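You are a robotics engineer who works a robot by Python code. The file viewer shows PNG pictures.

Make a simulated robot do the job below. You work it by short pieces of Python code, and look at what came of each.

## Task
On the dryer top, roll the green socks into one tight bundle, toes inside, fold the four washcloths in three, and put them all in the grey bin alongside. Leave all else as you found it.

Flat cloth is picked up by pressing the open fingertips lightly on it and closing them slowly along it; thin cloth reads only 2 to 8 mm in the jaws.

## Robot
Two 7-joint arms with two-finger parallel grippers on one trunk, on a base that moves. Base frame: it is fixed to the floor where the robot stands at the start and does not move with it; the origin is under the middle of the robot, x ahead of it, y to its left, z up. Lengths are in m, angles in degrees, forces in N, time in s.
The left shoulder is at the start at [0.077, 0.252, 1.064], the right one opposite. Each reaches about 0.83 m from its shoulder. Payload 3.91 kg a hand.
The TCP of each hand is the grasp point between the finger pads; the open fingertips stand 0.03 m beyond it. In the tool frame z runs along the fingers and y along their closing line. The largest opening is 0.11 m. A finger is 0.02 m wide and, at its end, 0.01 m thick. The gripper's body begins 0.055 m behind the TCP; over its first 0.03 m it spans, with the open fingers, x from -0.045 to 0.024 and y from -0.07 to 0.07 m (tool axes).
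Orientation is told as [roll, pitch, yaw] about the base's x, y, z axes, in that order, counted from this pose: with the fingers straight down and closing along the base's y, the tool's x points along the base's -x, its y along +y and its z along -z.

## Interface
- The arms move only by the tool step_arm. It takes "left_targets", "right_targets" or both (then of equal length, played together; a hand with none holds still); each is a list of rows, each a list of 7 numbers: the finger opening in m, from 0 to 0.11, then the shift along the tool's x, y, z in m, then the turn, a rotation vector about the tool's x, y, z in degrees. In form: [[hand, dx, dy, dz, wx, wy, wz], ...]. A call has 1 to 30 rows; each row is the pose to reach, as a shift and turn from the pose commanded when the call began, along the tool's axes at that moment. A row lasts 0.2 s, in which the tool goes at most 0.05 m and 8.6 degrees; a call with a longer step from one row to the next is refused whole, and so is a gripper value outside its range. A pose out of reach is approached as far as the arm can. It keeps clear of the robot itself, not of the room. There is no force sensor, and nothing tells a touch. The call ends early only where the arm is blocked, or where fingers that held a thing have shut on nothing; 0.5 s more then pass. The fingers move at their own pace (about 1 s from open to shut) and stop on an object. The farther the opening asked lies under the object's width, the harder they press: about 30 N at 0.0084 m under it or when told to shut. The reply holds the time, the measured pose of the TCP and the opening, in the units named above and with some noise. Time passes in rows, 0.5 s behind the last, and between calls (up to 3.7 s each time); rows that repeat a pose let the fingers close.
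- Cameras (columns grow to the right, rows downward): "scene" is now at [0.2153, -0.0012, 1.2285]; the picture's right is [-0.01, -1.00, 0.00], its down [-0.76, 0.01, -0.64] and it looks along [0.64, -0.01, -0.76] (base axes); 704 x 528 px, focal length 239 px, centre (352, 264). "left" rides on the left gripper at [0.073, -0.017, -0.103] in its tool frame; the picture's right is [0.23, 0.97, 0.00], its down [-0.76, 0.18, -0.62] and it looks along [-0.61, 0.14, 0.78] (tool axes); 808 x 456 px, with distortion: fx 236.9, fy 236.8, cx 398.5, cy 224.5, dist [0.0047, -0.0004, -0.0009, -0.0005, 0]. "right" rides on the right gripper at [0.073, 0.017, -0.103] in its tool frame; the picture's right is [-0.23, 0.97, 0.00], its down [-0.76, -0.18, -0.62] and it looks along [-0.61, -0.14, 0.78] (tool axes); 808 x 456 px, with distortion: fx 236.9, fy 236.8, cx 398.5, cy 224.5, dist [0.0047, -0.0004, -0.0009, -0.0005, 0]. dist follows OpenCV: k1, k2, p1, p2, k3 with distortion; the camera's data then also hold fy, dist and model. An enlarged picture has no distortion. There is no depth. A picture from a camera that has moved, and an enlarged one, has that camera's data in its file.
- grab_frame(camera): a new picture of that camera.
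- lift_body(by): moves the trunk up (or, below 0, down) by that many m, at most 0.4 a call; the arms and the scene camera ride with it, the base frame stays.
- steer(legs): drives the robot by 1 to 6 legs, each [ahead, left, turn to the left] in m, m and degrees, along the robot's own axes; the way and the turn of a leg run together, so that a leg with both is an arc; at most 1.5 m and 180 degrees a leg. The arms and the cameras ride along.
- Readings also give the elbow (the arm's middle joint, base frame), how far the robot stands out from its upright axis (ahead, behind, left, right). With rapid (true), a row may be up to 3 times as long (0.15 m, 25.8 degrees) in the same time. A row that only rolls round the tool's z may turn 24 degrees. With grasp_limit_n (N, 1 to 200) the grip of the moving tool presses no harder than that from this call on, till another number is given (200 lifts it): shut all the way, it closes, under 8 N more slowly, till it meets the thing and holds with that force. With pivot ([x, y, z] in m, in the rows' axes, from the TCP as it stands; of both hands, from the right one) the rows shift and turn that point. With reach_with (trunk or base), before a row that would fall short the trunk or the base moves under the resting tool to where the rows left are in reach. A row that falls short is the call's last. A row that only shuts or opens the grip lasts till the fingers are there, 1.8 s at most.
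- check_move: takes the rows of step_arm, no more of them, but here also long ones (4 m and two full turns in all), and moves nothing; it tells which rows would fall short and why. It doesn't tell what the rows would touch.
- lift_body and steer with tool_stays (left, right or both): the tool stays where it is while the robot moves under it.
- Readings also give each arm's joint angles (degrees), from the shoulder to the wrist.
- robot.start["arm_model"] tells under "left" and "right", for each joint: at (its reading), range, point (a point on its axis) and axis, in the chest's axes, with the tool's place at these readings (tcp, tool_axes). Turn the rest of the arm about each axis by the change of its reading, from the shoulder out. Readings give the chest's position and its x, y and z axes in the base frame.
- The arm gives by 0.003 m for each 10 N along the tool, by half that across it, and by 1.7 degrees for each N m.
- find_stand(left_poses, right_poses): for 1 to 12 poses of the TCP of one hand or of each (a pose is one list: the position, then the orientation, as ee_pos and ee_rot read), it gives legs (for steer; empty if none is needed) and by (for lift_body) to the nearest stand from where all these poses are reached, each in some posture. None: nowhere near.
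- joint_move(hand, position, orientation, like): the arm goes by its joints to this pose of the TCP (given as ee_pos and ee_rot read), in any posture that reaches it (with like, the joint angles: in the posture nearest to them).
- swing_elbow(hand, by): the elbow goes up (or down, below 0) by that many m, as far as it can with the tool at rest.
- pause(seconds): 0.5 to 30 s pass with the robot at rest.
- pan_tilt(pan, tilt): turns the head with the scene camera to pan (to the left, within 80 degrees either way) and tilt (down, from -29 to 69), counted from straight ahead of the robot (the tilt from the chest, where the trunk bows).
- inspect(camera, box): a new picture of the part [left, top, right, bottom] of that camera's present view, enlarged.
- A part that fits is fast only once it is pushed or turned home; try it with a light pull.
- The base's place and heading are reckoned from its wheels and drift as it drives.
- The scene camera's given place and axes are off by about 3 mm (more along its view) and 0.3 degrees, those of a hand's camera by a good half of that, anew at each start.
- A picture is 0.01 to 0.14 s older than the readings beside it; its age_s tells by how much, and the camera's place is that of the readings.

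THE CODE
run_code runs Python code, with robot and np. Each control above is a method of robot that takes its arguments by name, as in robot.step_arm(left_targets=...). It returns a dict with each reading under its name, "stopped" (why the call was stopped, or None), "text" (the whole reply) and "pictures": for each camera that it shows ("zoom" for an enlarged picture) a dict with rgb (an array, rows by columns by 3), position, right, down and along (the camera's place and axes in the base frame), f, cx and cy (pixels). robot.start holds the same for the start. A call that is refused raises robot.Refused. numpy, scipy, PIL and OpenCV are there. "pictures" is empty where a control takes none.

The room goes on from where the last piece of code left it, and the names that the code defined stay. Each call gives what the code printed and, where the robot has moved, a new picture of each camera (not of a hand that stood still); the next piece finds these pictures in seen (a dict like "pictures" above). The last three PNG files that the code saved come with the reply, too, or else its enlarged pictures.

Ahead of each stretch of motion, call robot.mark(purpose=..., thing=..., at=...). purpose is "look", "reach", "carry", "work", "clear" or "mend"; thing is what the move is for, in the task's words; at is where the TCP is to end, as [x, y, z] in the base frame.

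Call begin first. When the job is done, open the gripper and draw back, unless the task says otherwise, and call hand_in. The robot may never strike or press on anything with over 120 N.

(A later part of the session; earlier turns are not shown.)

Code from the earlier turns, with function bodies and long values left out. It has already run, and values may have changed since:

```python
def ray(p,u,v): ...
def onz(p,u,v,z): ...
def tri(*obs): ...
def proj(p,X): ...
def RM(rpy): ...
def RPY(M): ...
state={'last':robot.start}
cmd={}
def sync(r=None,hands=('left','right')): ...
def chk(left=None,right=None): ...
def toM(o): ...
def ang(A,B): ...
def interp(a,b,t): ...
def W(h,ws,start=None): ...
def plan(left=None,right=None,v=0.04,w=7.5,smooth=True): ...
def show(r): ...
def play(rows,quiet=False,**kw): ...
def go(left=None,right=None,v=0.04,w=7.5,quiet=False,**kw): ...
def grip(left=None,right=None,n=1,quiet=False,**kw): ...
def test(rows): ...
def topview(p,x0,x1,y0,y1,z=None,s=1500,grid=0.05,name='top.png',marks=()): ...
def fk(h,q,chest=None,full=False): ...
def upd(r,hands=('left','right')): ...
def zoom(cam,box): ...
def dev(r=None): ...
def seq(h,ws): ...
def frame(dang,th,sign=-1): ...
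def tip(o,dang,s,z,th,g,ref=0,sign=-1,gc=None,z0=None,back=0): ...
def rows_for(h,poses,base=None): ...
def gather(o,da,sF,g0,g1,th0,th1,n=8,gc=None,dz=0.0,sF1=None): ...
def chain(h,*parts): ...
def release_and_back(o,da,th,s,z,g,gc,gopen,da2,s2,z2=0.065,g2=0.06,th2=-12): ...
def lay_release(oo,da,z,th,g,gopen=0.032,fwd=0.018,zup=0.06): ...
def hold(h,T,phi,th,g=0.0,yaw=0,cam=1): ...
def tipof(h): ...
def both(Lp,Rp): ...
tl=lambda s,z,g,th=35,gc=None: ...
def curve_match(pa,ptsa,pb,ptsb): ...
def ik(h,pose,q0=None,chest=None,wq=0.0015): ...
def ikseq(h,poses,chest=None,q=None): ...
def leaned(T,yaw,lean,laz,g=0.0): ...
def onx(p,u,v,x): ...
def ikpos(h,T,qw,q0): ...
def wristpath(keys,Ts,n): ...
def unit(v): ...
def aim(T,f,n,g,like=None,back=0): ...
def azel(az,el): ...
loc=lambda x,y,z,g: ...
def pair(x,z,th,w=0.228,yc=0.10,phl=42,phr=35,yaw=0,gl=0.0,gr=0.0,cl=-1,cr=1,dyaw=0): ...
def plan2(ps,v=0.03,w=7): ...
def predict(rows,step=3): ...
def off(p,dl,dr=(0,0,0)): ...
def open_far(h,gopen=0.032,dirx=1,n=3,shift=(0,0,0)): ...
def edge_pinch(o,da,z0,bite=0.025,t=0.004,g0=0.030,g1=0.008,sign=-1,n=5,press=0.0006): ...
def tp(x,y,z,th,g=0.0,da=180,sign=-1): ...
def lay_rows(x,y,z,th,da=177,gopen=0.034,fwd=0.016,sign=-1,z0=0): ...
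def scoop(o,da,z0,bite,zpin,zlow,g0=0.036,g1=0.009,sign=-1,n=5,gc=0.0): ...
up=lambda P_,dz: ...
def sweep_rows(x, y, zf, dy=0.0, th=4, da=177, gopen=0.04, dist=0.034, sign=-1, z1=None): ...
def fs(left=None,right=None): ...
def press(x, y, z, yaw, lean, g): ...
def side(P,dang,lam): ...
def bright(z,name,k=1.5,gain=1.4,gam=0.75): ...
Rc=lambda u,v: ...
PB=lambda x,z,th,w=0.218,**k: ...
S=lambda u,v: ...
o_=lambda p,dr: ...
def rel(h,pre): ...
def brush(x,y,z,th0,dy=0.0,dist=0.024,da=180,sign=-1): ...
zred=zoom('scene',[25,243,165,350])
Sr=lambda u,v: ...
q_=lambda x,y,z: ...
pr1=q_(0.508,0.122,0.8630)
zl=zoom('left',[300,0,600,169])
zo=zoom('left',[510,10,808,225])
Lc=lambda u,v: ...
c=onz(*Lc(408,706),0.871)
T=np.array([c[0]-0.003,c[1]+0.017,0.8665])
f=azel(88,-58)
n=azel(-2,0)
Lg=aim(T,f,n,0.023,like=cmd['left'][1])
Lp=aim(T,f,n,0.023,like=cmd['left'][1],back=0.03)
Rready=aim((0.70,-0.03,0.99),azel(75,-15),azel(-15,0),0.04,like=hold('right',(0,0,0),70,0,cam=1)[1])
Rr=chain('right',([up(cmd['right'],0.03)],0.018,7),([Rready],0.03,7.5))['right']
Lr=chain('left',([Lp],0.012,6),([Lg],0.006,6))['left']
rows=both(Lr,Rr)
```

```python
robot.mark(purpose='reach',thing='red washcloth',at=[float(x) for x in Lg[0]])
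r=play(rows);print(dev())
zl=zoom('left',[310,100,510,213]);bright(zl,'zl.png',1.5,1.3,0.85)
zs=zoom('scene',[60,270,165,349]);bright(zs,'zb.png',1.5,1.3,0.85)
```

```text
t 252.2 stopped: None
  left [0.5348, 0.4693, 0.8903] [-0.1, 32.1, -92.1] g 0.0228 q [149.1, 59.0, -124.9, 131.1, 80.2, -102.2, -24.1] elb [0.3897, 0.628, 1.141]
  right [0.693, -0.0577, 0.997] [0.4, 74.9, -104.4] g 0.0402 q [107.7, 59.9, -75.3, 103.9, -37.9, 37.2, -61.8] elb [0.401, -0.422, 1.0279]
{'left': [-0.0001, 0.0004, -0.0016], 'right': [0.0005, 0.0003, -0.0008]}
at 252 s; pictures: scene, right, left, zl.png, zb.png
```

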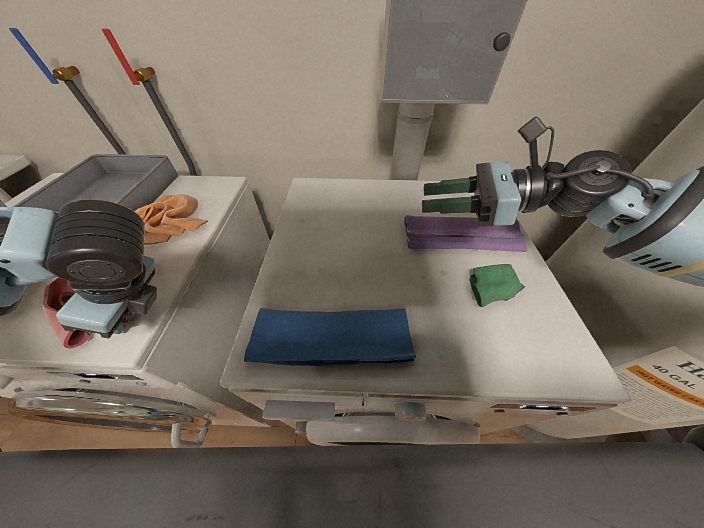

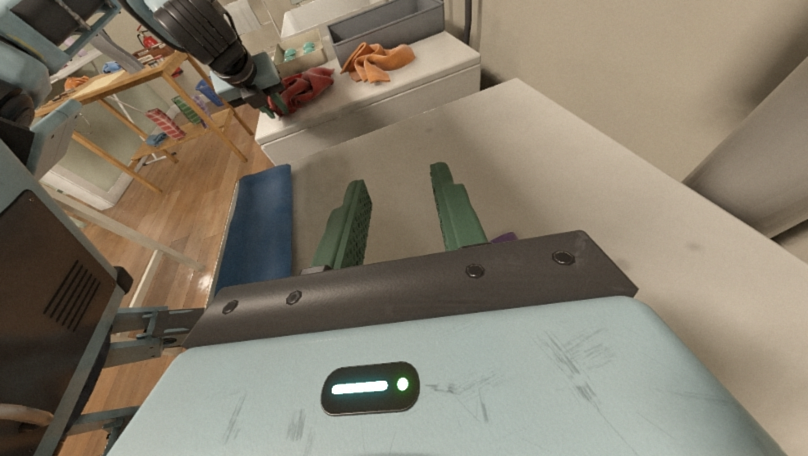

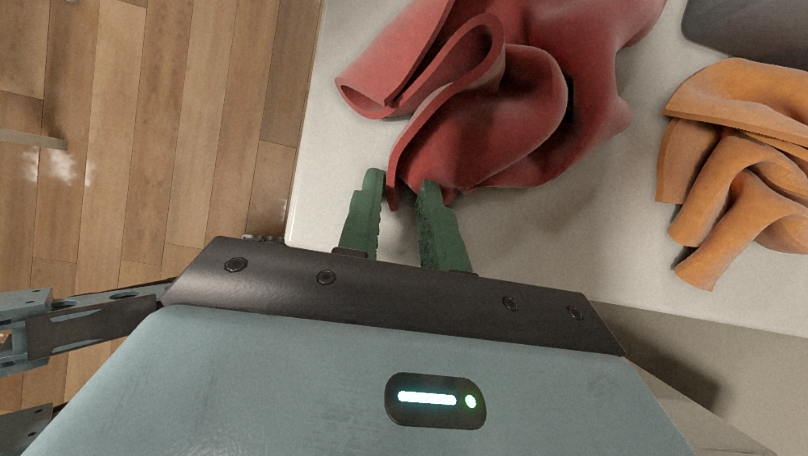

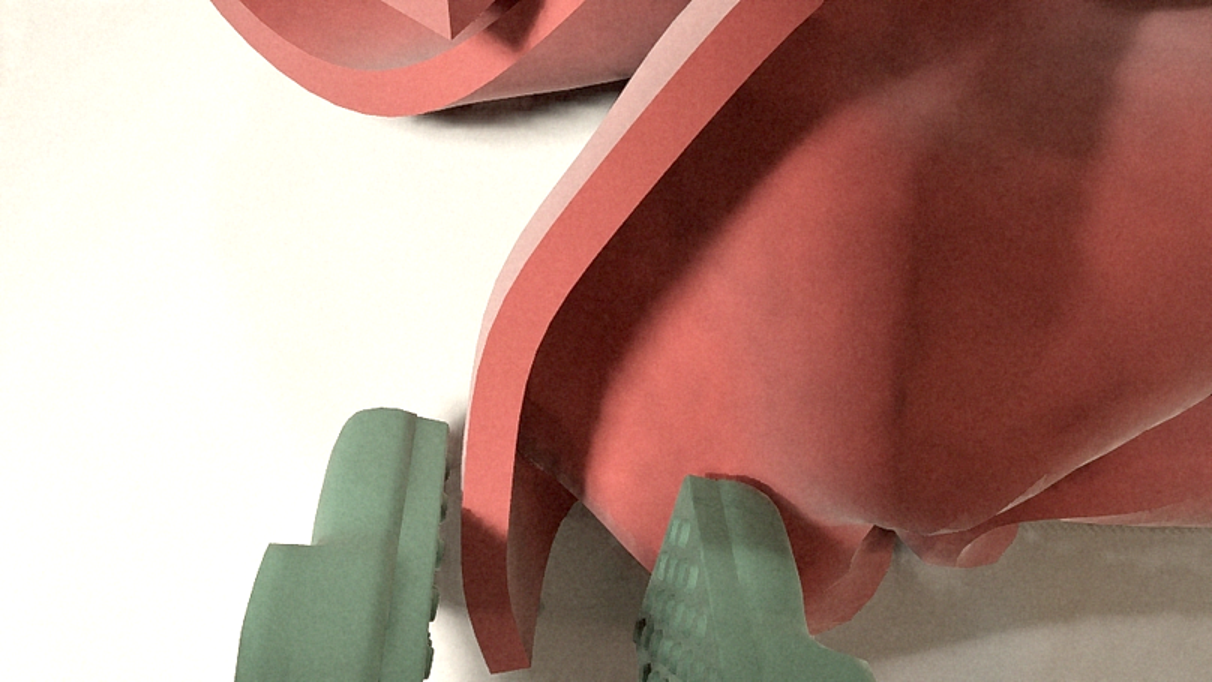

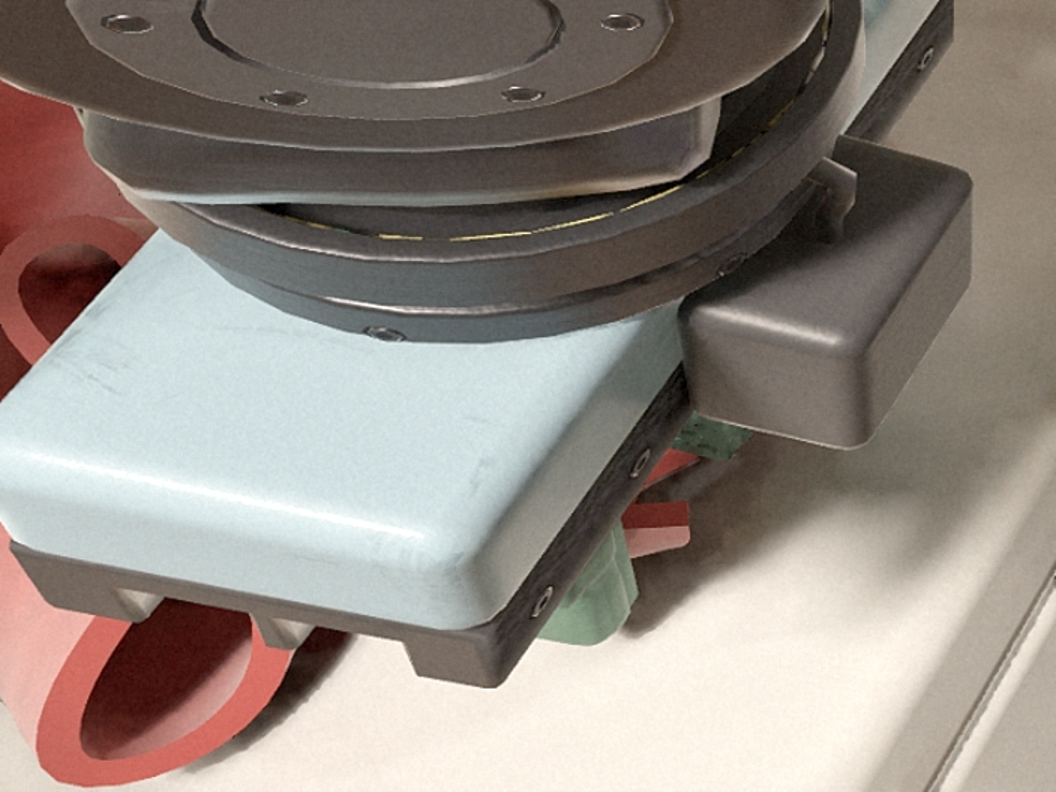

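```python
P=cmd['left']
rows={'left':[(P[0]+np.array([-0.001,0,0.0025]),P[1],0.018),(P[0]+np.array([-0.002,0,0.0025]),P[1],0.0)]}
r=play(rows,grasp_limit_n=20);print(dev())
zl=zoom('left',[310,100,510,213]);bright(zl,'zl.png',1.5,1.3,0.85)
zr=zoom('right',[235,65,335,135]);bright(zr,'zr.png',1.5,1.3,0.85)
```

```text
t 253.1 stopped: None
  left [0.5332, 0.469, 0.8931] [-0.1, 32.2, -92.1] g 0.0028 q [149.5, 59.2, -124.7, 131.5, 80.5, -102.6, -24.1] elb [0.3889, 0.628, 1.141]
  right [0.6929, -0.0576, 0.997] [0.4, 74.9, -104.4] g 0.0402 q [107.8, 59.9, -75.3, 103.9, -37.9, 37.2, -61.7] elb [0.401, -0.422, 1.0279]
{'left': [0.0003, 0.0001, -0.0013], 'right': [0.0004, 0.0004, -0.0008]}
at 253 s; pictures: scene, left, zl.png, zr.png
```

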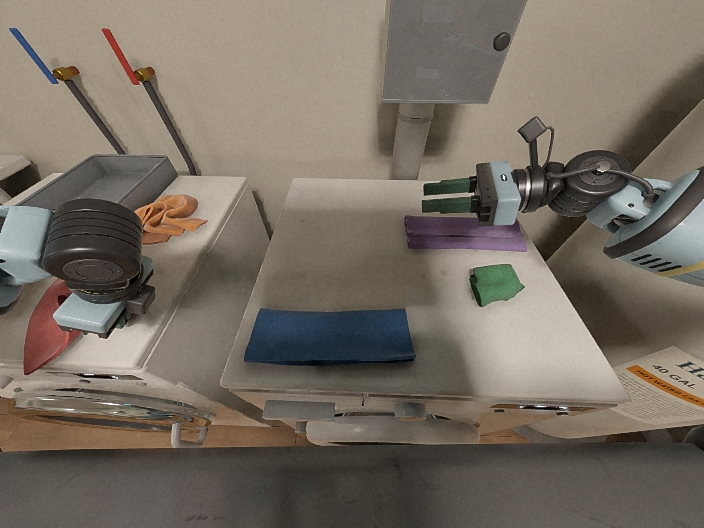

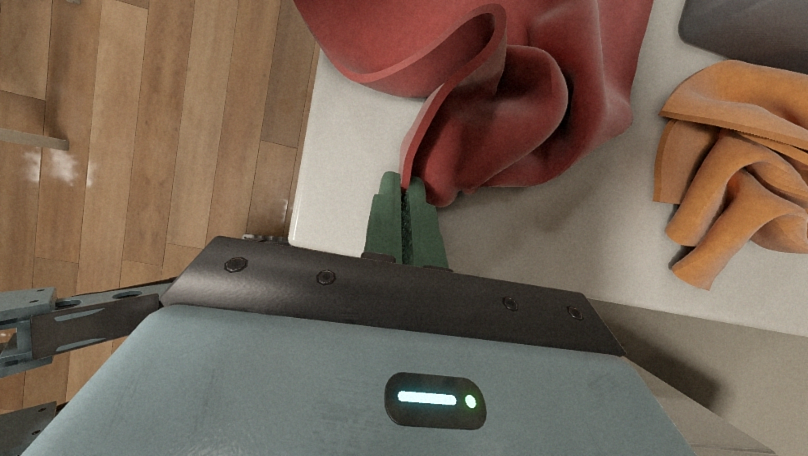

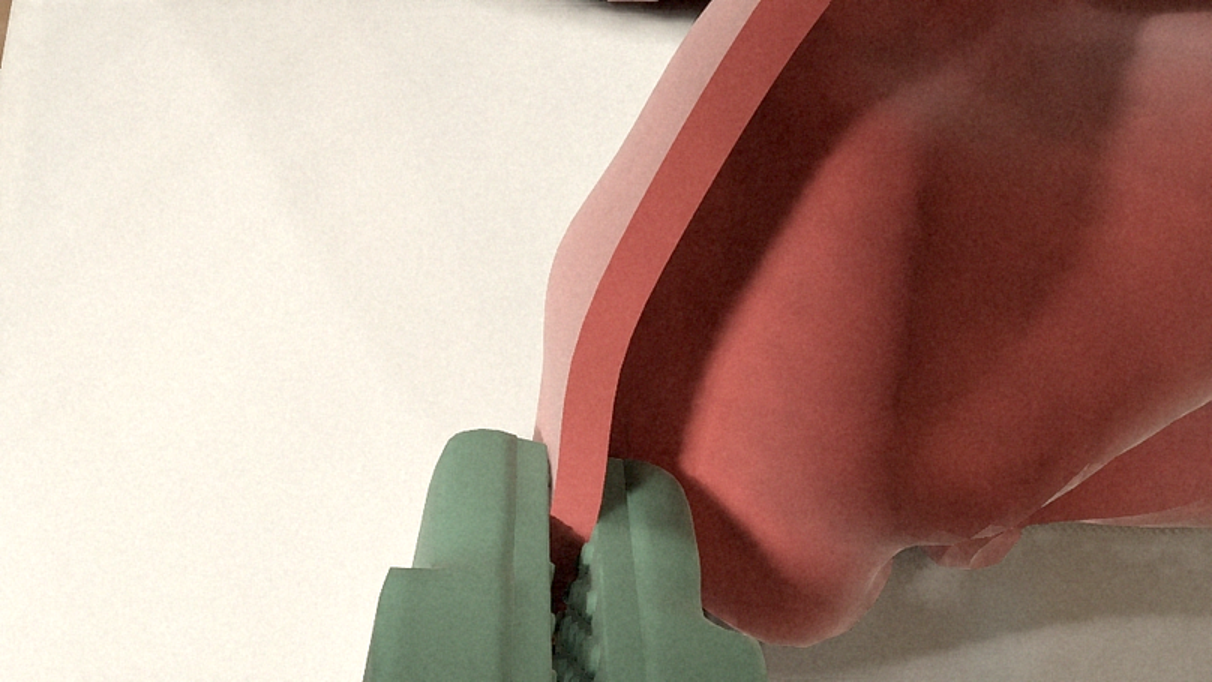

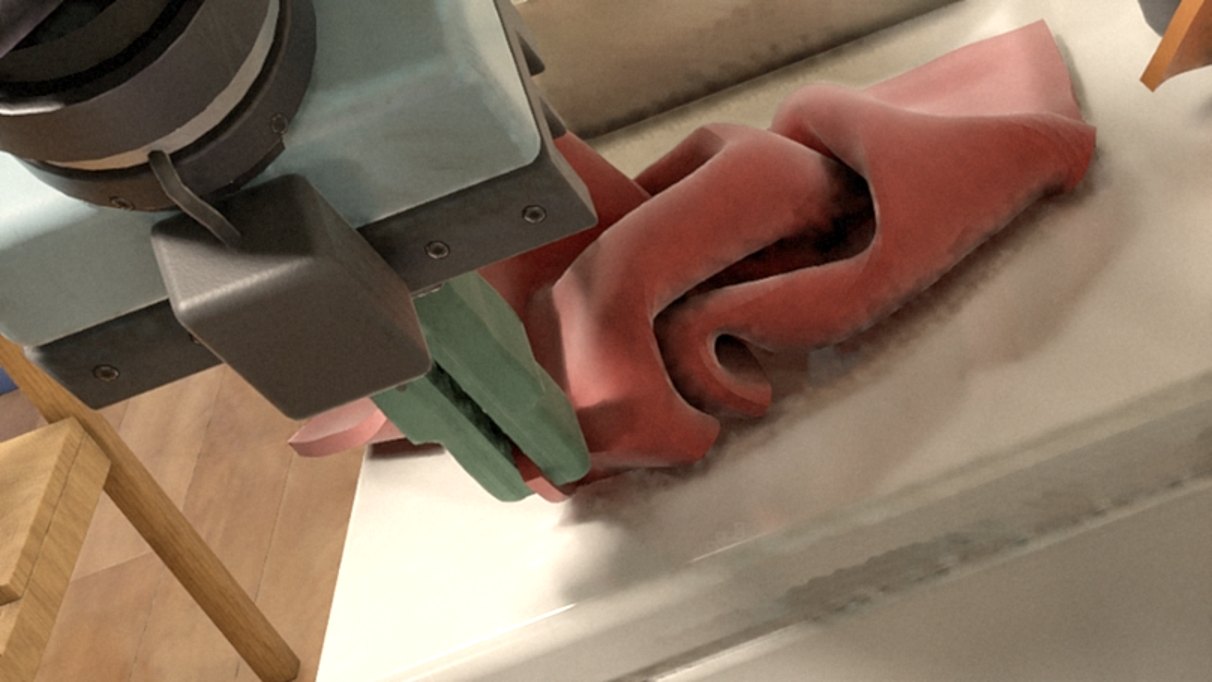

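```python
L1=hold('left',(0.555,0.48,0.99),-18,4,0.0,0,-1)
L1b=hold('left',(0.62,0.41,1.15),-3,10,0.0,0,-1)
L2=hold('left',(0.71,0.19,1.20),0,14,0.0,0,-1)
rows=chain('left',([L1,L1b],0.03,7),([L2],0.024,7))
test(rows);predict(rows,3)
robot.mark(purpose='carry',thing='red washcloth',at=[float(x) for x in L2[0]])
r=play(rows)
```

```text
22 rows: every row is in reach
left (q4,q5,q6,q7,elbow z) [(127, 92, -105, -33, np.float64(1.16)), (118, 103, -106, -39, np.float64(1.18)), (105, 110, -107, -42, np.float64(1.22)), (93, 114, -106, -43, np.float64(1.24)), (86, 115, -104, -41, np.float64(1.26)), (77, 115, -102, -40, np.float64(1.28)), (64, 115, -102, -41, np.float64(1.29)), (59, 115, -102, -42, np.float64(1.29))]
t 258.3 stopped: None
  left [0.7024, 0.1901, 1.228] [14.0, 0.0, -89.8] g 0.0028 q [161.6, 11.9, -93.2, 59.1, 110.7, -104.4, -40.8] elb [0.469, 0.394, 1.2761]
  right [0.693, -0.0577, 0.997] [0.4, 74.9, -104.4] g 0.0402 q [108.1, 59.9, -75.3, 104.0, -38.0, 37.2, -61.4] elb [0.4021, -0.422, 1.027]
at 258 s; pictures: scene, left
```

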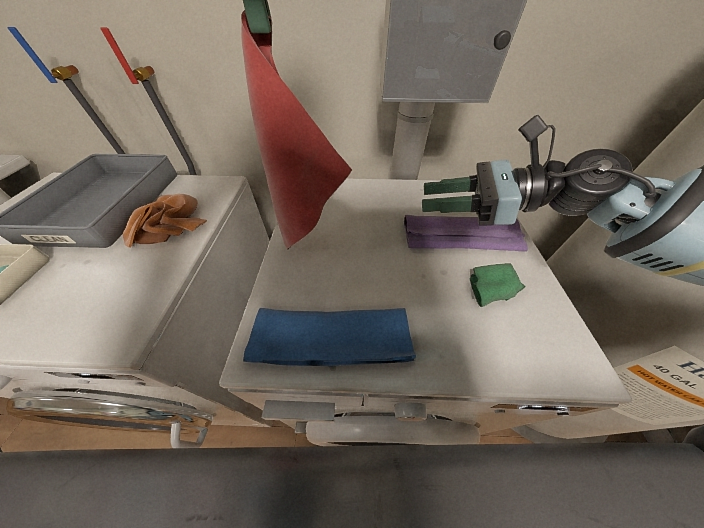

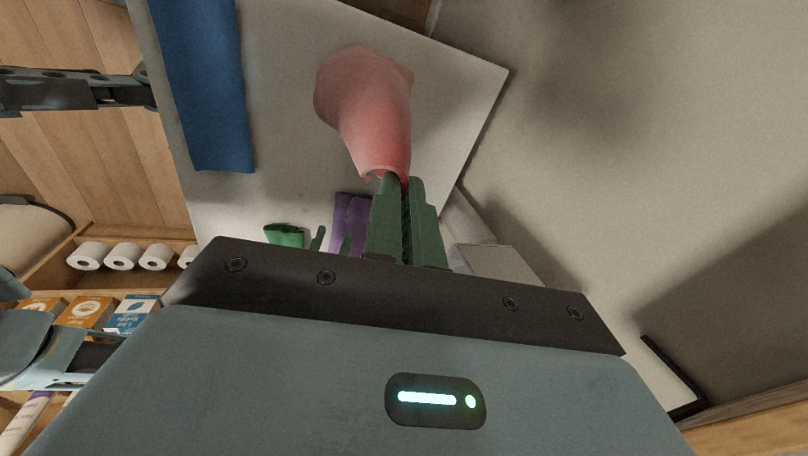

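```python
zb=zoom('scene',[235,125,405,252]);bright(zb,'zb.png',1.5,1.2,0.85)
zr=zoom('right',[240,0,500,147]);bright(zr,'zr.png',1.5,1.2,0.85)
z3=zoom('scene',[150,0,490,255]);bright(z3,'z3.png',1.5,1.2,0.85)
```

```text
at 261 s; pictures: zb.png, zr.png, z3.png
```

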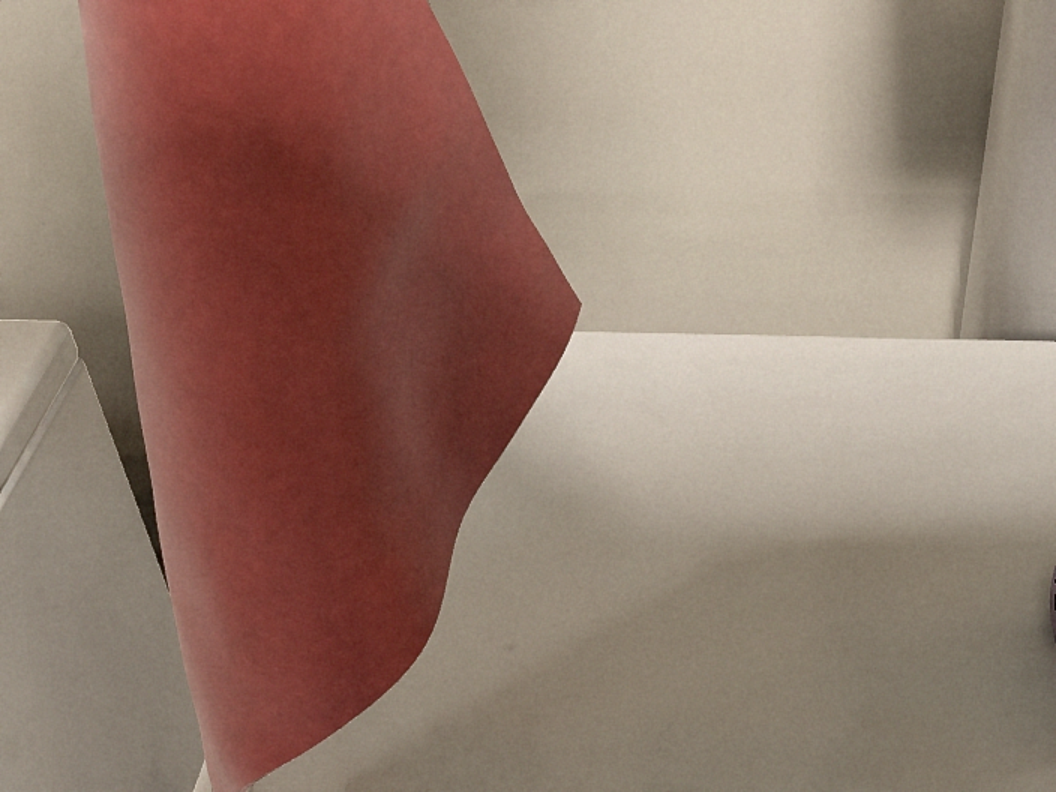

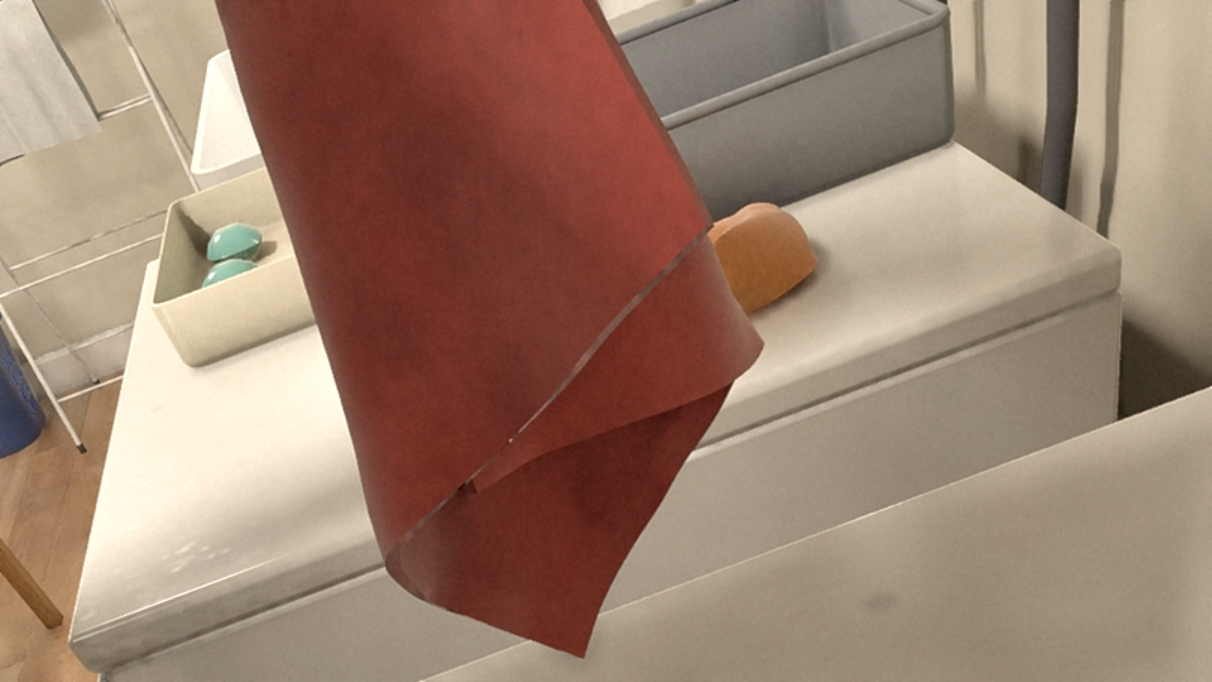

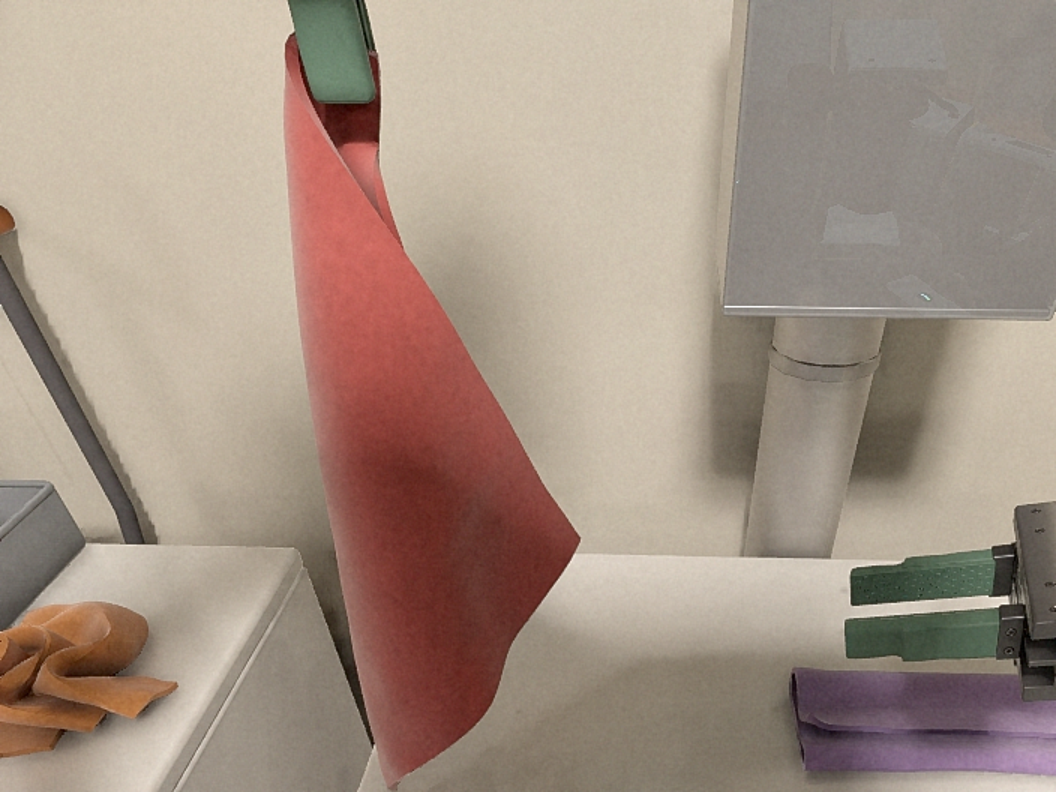

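```python
zb=zoom('scene',[235,125,405,252]);zr=zoom('right',[240,0,500,147])
bright(zb,'zb.png',1.5,1.2,0.85);bright(zr,'zr.png',1.5,1.2,0.85)
zl=zoom('left',[250,30,550,200]);bright(zl,'zl.png',1.5,1.2,0.85)
```

```text
at 265 s; pictures: zb.png, zr.png, zl.png
```

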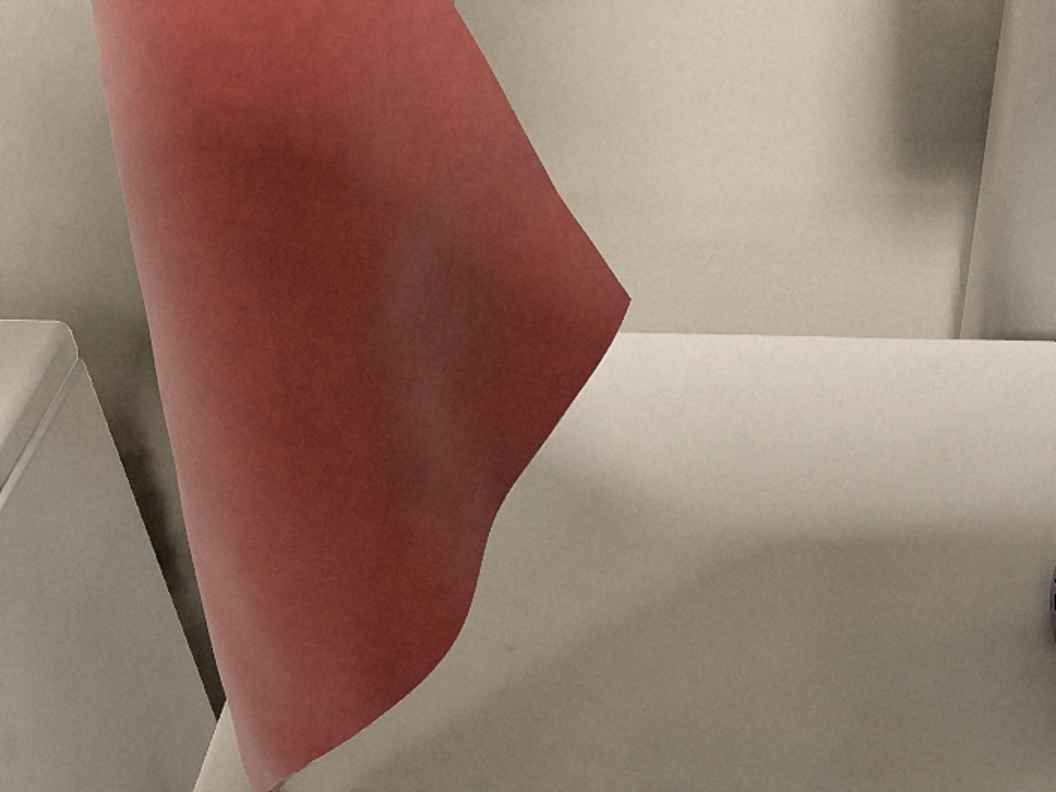

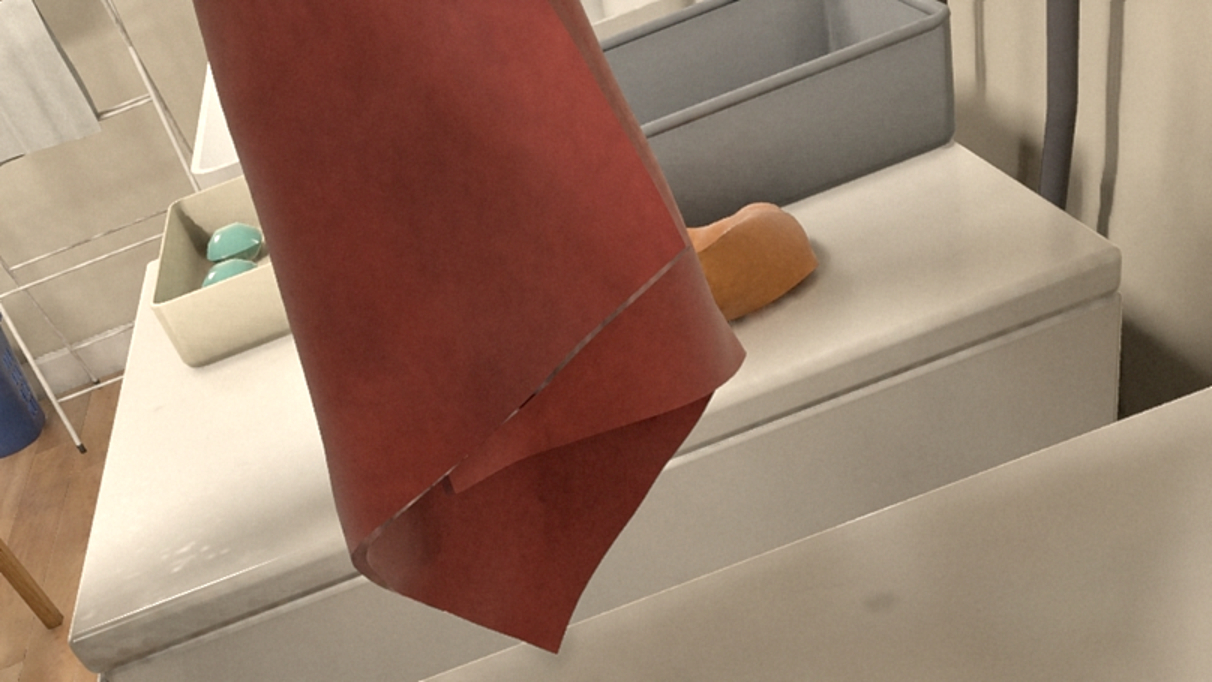

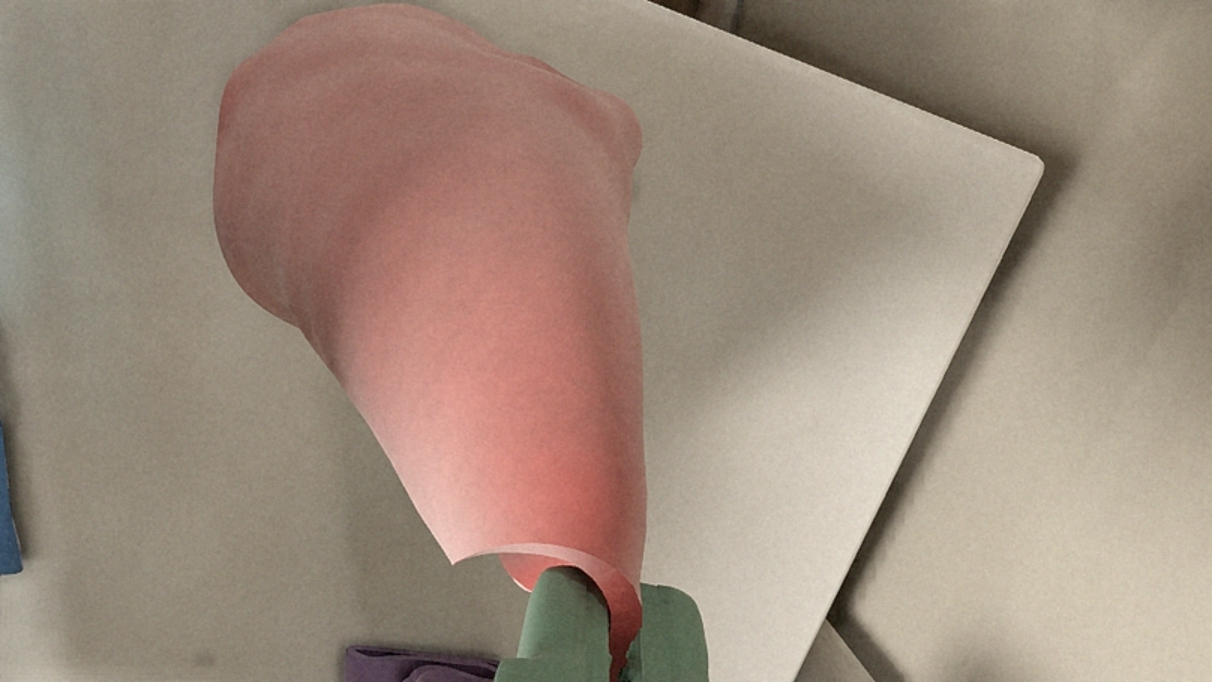

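```python
S=lambda u,v:(zb,u/1.5,v/1.5);Rc=lambda u,v:(zr,u/1.5,v/1.5)
print(tri(S(630,299),Rc(689,248)))
e=curve_match(zr,[(u/1.5,v/1.5) for u,v in [(689,248),(640,288),(580,345),(520,405),(450,472),(390,520),(355,555)]],zb,[(u/1.5,v/1.5) for u,v in [(630,299),(612,345),(560,420),(505,500),(485,550),(470,620),(440,665),(350,735),(280,782)]])
print('upper')
e=curve_match(zr,[(u/1.5,v/1.5) for u,v in [(660,190),(630,125),(590,65),(550,5)]],zb,[(u/1.5,v/1.5) for u,v in [(630,299),(560,195),(500,85),(455,5)]])
print('inner far',[onz(*Rc(745,355),z) for z in (0.93,0.95,0.97)],'inner corner',[onz(*Rc(455,490),z) for z in (0.93,0.95,0.97)])
```

```text
(array([0.7452, 0.1238, 1.01  ]), [0.001741863275278988, 0.0017418632752786742])
(459.3333333333333, 165.33333333333334) [0.7449 0.1259 1.0077] 0.0
(426.6666666666667, 192.0) [0.7336 0.1304 1.0028] 0.0001
(386.6666666666667, 230.0) [0.7188 0.1431 0.992 ] 0.0002
(346.6666666666667, 270.0) [0.7019 0.1572 0.9796] 0.0001
(300.0, 314.6666666666667) [0.6795 0.1658 0.968 ] 0.0002
(260.0, 346.6666666666667) [0.6593 0.1723 0.9594] 0.0001
(236.66666666666666, 370.0) [0.6429 0.2011 0.9416] 0.0001
upper
(440.0, 126.66666666666667) [0.7419 0.1268 1.0188] 0.0
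(420.0, 83.33333333333333) [0.74   0.1319 1.029 ] 0.0
(393.3333333333333, 43.333333333333336) [0.7359 0.136  1.0387] 0.0001
(366.6666666666667, 3.3333333333333335) [0.7321 0.1401 1.0482] 0.0001
inner far [array([0.7839, 0.2583, 0.93  ]), array([0.7722, 0.2095, 0.95  ]), array([0.7605, 0.1607, 0.97  ])] inner corner [array([0.6763, 0.2439, 0.93  ]), array([0.6778, 0.1969, 0.95  ]), array([0.6792, 0.1498, 0.97  ])]
at 265 s; pictures: none, as the robot has not moved
```

```python
T=np.array([0.729,0.144,1.01]);f=azel(115,-20);n=azel(25,0)
Rg=aim(T,f,n,0.036,like=cmd['right'][1]);Rp=aim(T,f,n,0.036,like=cmd['right'][1],back=0.055)
rows=chain('right',([Rp],0.025,6))
test({'right':rows['right']+[Rg]});predict({'right':rows['right']+[Rg]},2)
robot.mark(purpose='reach',thing='red washcloth',at=[float(x) for x in Rg[0]])
r=play(rows)
```

```text
8 rows: every row is in reach
right (q4,q5,q6,q7,elbow z) [(91, -35, 51, -66, np.float64(1.03)), (75, -34, 66, -71, np.float64(1.04)), (53, -32, 83, -78, np.float64(1.05)), (46, -33, 85, -80, np.float64(1.05)), (46, -33, 85, -80, np.float64(1.05))]
t 266.7 stopped: None
  left [0.6995, 0.188, 1.2295] [14.1, 0.0, -89.9] g 0.0028 q [161.4, 12.0, -93.2, 59.3, 110.7, -104.3, -40.7] elb [0.4689, 0.3939, 1.2768]
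  right [0.7616, 0.0678, 1.04] [-0.1, 70.3, -65.2] g 0.0372 q [121.0, 10.4, -74.6, 33.4, -32.6, 95.2, -83.7] elb [0.5451, -0.181, 1.0691]
at 267 s; pictures: scene, right, left
```

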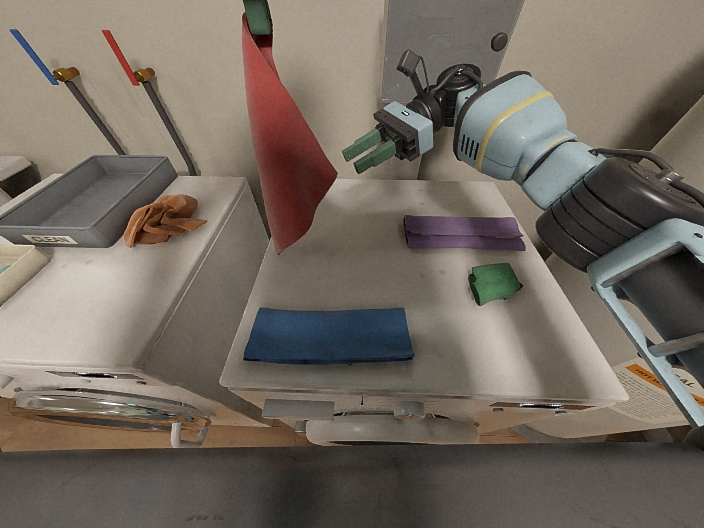

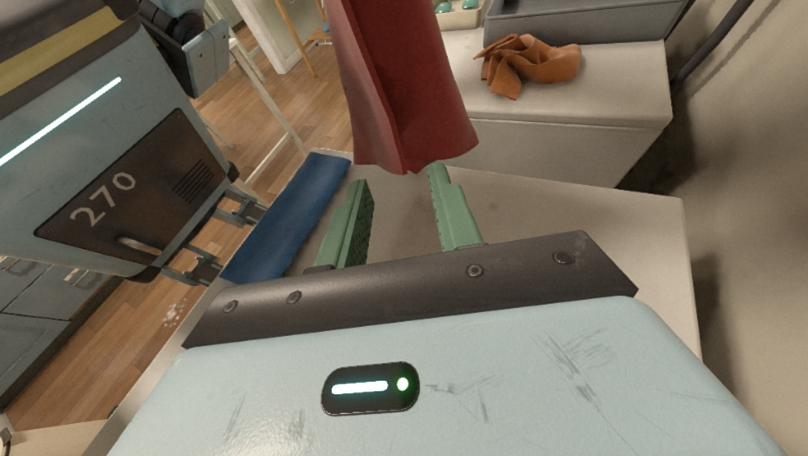

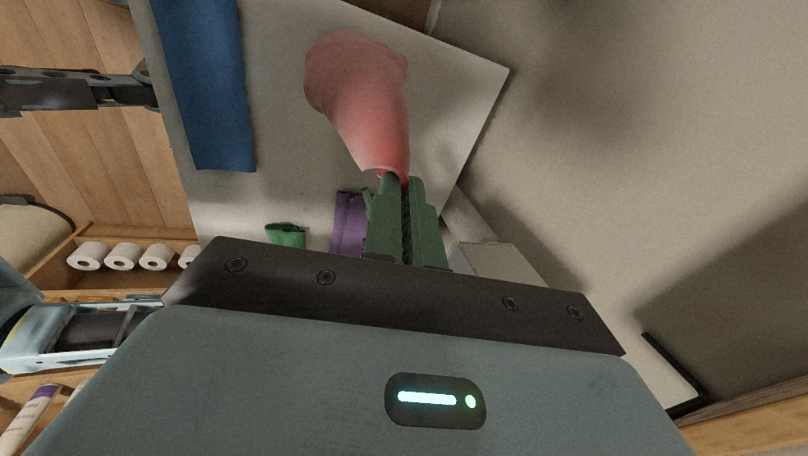

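```python
zb=zoom('scene',[290,125,400,208]);bright(zb,'zb.png',1.5,1.3,0.85)
zr=zoom('right',[290,70,540,211]);bright(zr,'zr.png',1.5,1.3,0.85)
```

```text
at 269 s; pictures: zb.png, zr.png
```

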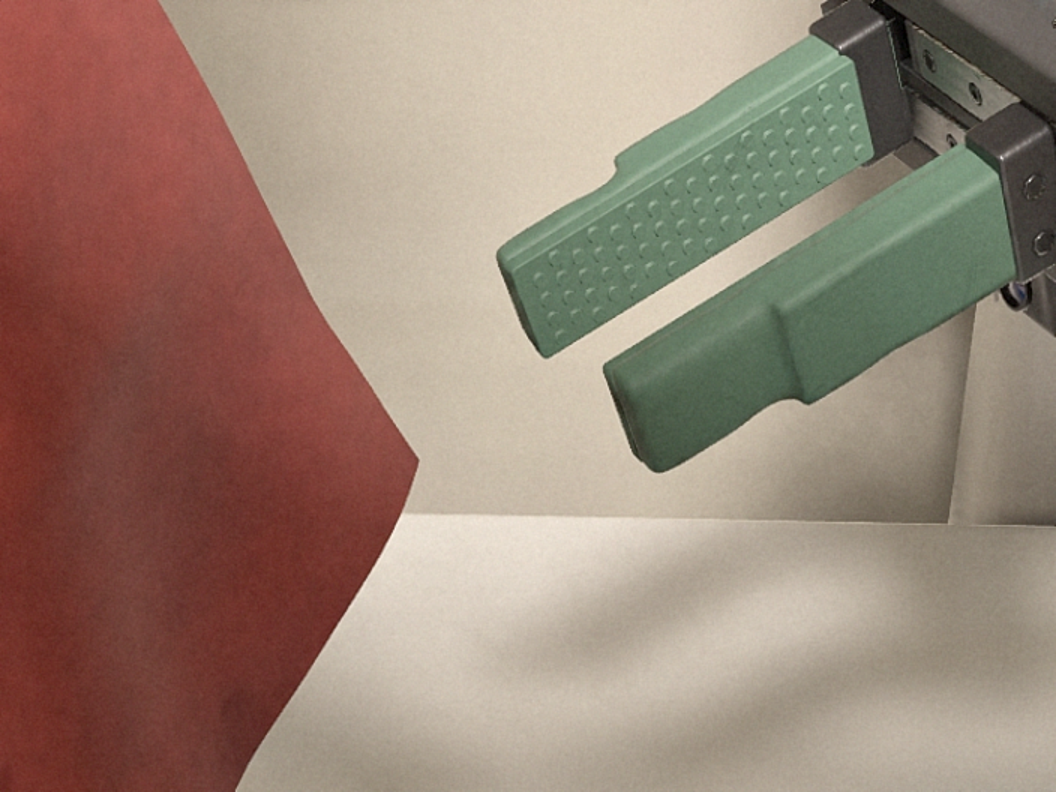

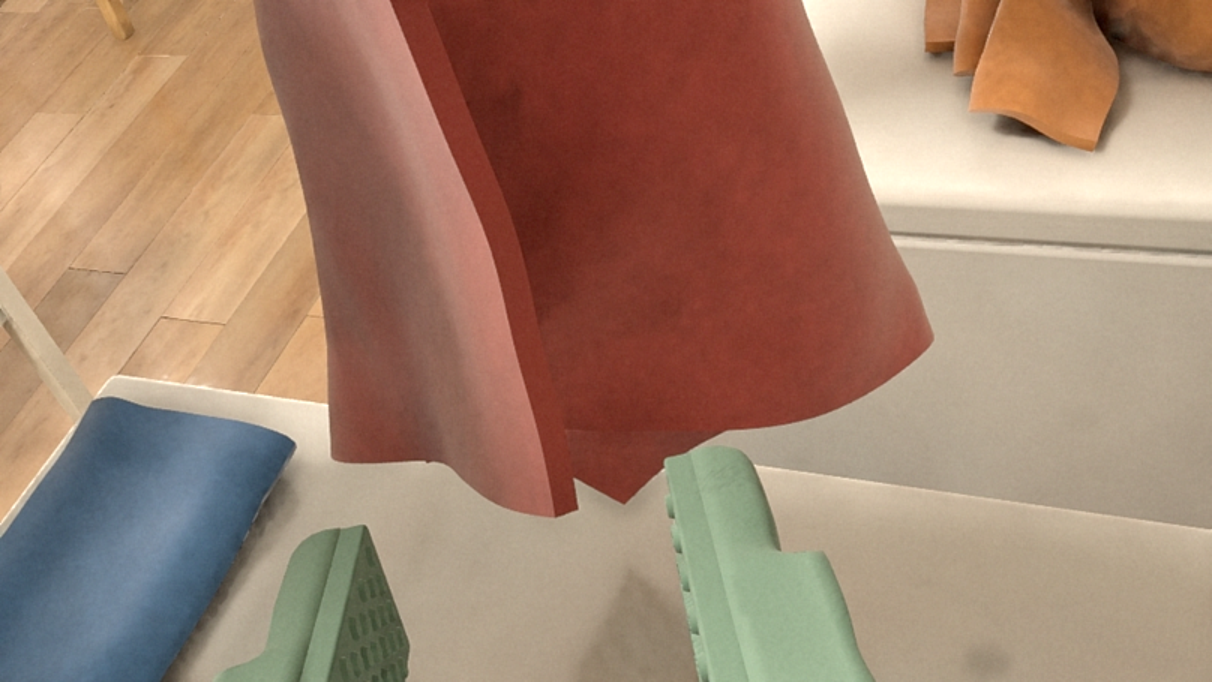

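```python
X1,e=tri((zb,418/1.5,460/1.5),(zr,555/1.5,516/1.5));print(X1,e)
print(zb['position'],zr['position'])
zb=zoom('scene',[290,125,400,208]);bright(zb,'zb.png',1.5,1.3,0.85)
zr=zoom('right',[290,70,540,211]);bright(zr,'zr.png',1.5,1.3,0.85)
print(zb['position'],zr['position'])
```

```text
[0.7416 0.124  1.0109] [0.005333364840062155, 0.005333364840062274]
[0.3479 0.1007 1.232 ] [0.8069 0.0108 1.142 ]
[0.3479 0.1007 1.232 ] [0.8069 0.0109 1.142 ]
at 270 s; pictures: zb.png, zr.png
```

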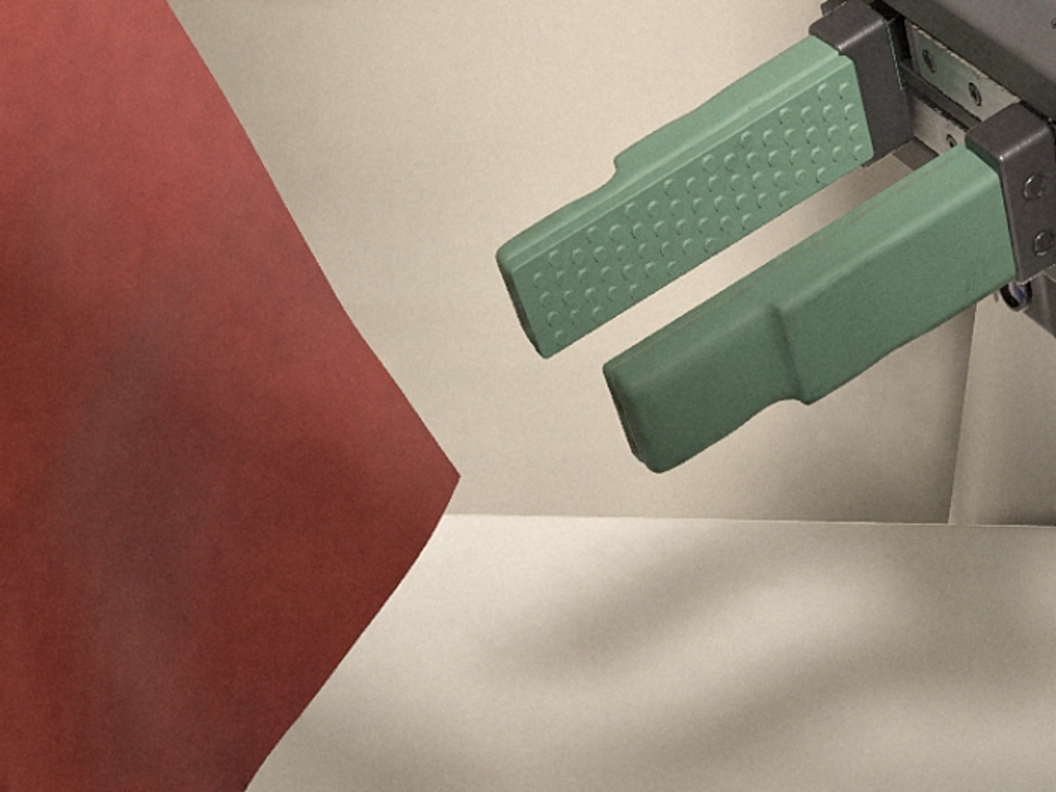

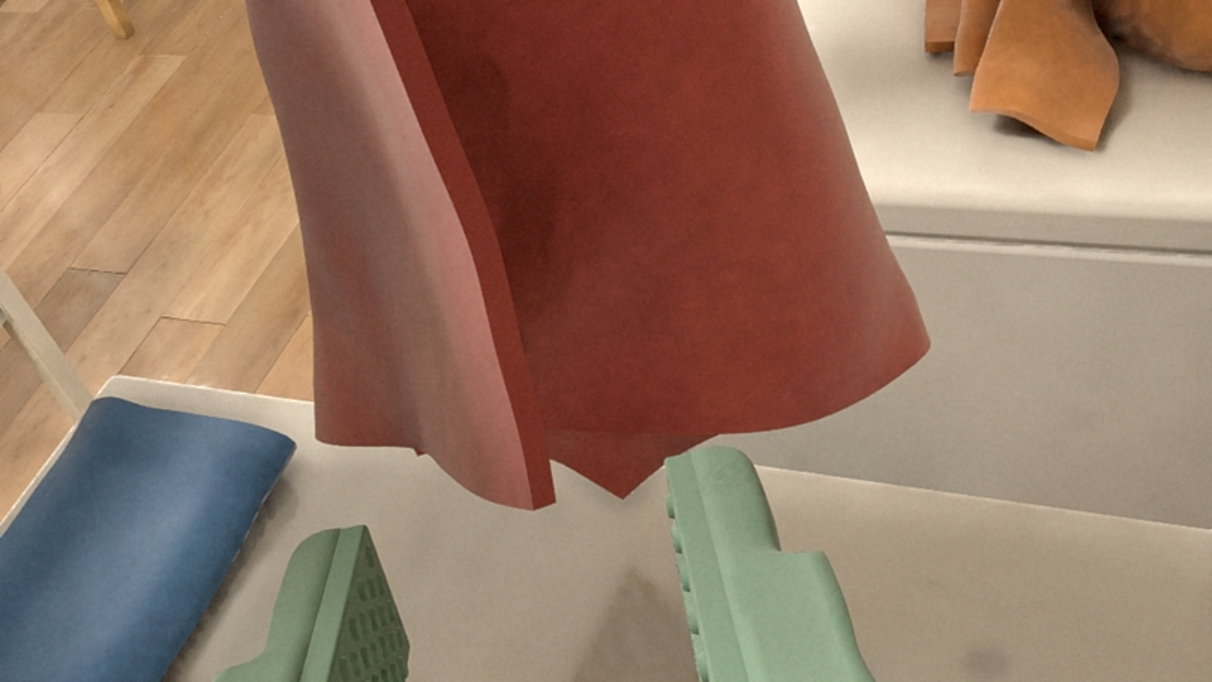

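```python
tc=np.array(state['last']['right_ee_pos'])+0.03*RM(state['last']['right_ee_rot'])[:,2]
uv=proj(zb,tc[None])[0]*1.5;print(uv,tc,tipof('right'))
du=uv-np.array([572,358])
X,e=tri((zb,(440+du[0])/1.5,(468+du[1])/1.5),(zr,553/1.5,511/1.5));print(X,e)
M=cmd['right'][1];print('corner from the present tip',M.T@(X-tc))
```

```text
[606.3126 356.2159] [0.7497 0.0934 1.0299] [0.7508 0.0972 1.0288]
[0.7419 0.1175 1.0127] [0.0004846180624300182, 0.0004846180624297684]
corner from the present tip [-0.0076  0.0031  0.0295]
at 270 s; pictures: none, as the robot has not moved
```

```python
L=state['last']
for k in ['robot x, y, heading','chest position','chest axes','stands out','trunk travel left (down, up)']: print(k,L[k])
P=cmd['right'];print('cam expected',P[0]+P[1]@np.array([0.073,0.017,-0.103]),zr['position'])
print('scene earlier',zred['position'],zred['along'],'now',zb['position'],zb['along'])
z3=zoom('scene',[360,0,704,258]);bright(z3,'z3.png',1.5,1.3,0.85)
pl=robot.grab_frame(camera='left')['pictures']['left'];bright(pl,'zl.png',1.5,1.3,0.85)
```

```text
robot x, y, heading [0.1361, 0.1015, 0.1]
chest position [0.193, 0.1014, 1.078]
chest axes [[0.8498, 0.0013, -0.5272], [-0.0007, 1.0, 0.0013], [0.5272, -0.0007, 0.8498]]
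stands out [0.76, 0.31, 0.36, 0.35]
trunk travel left (down, up) [-0.33, 0.184]
cam expected [0.8085 0.0137 1.1429] [0.8069 0.0109 1.142 ]
scene earlier [0.351  0.102  1.2311] [ 0.644  -0.0086 -0.765 ] now [0.3479 0.1007 1.232 ] [ 0.646  -0.0079 -0.7633]
at 270 s; pictures: z3.png, zl.png
```

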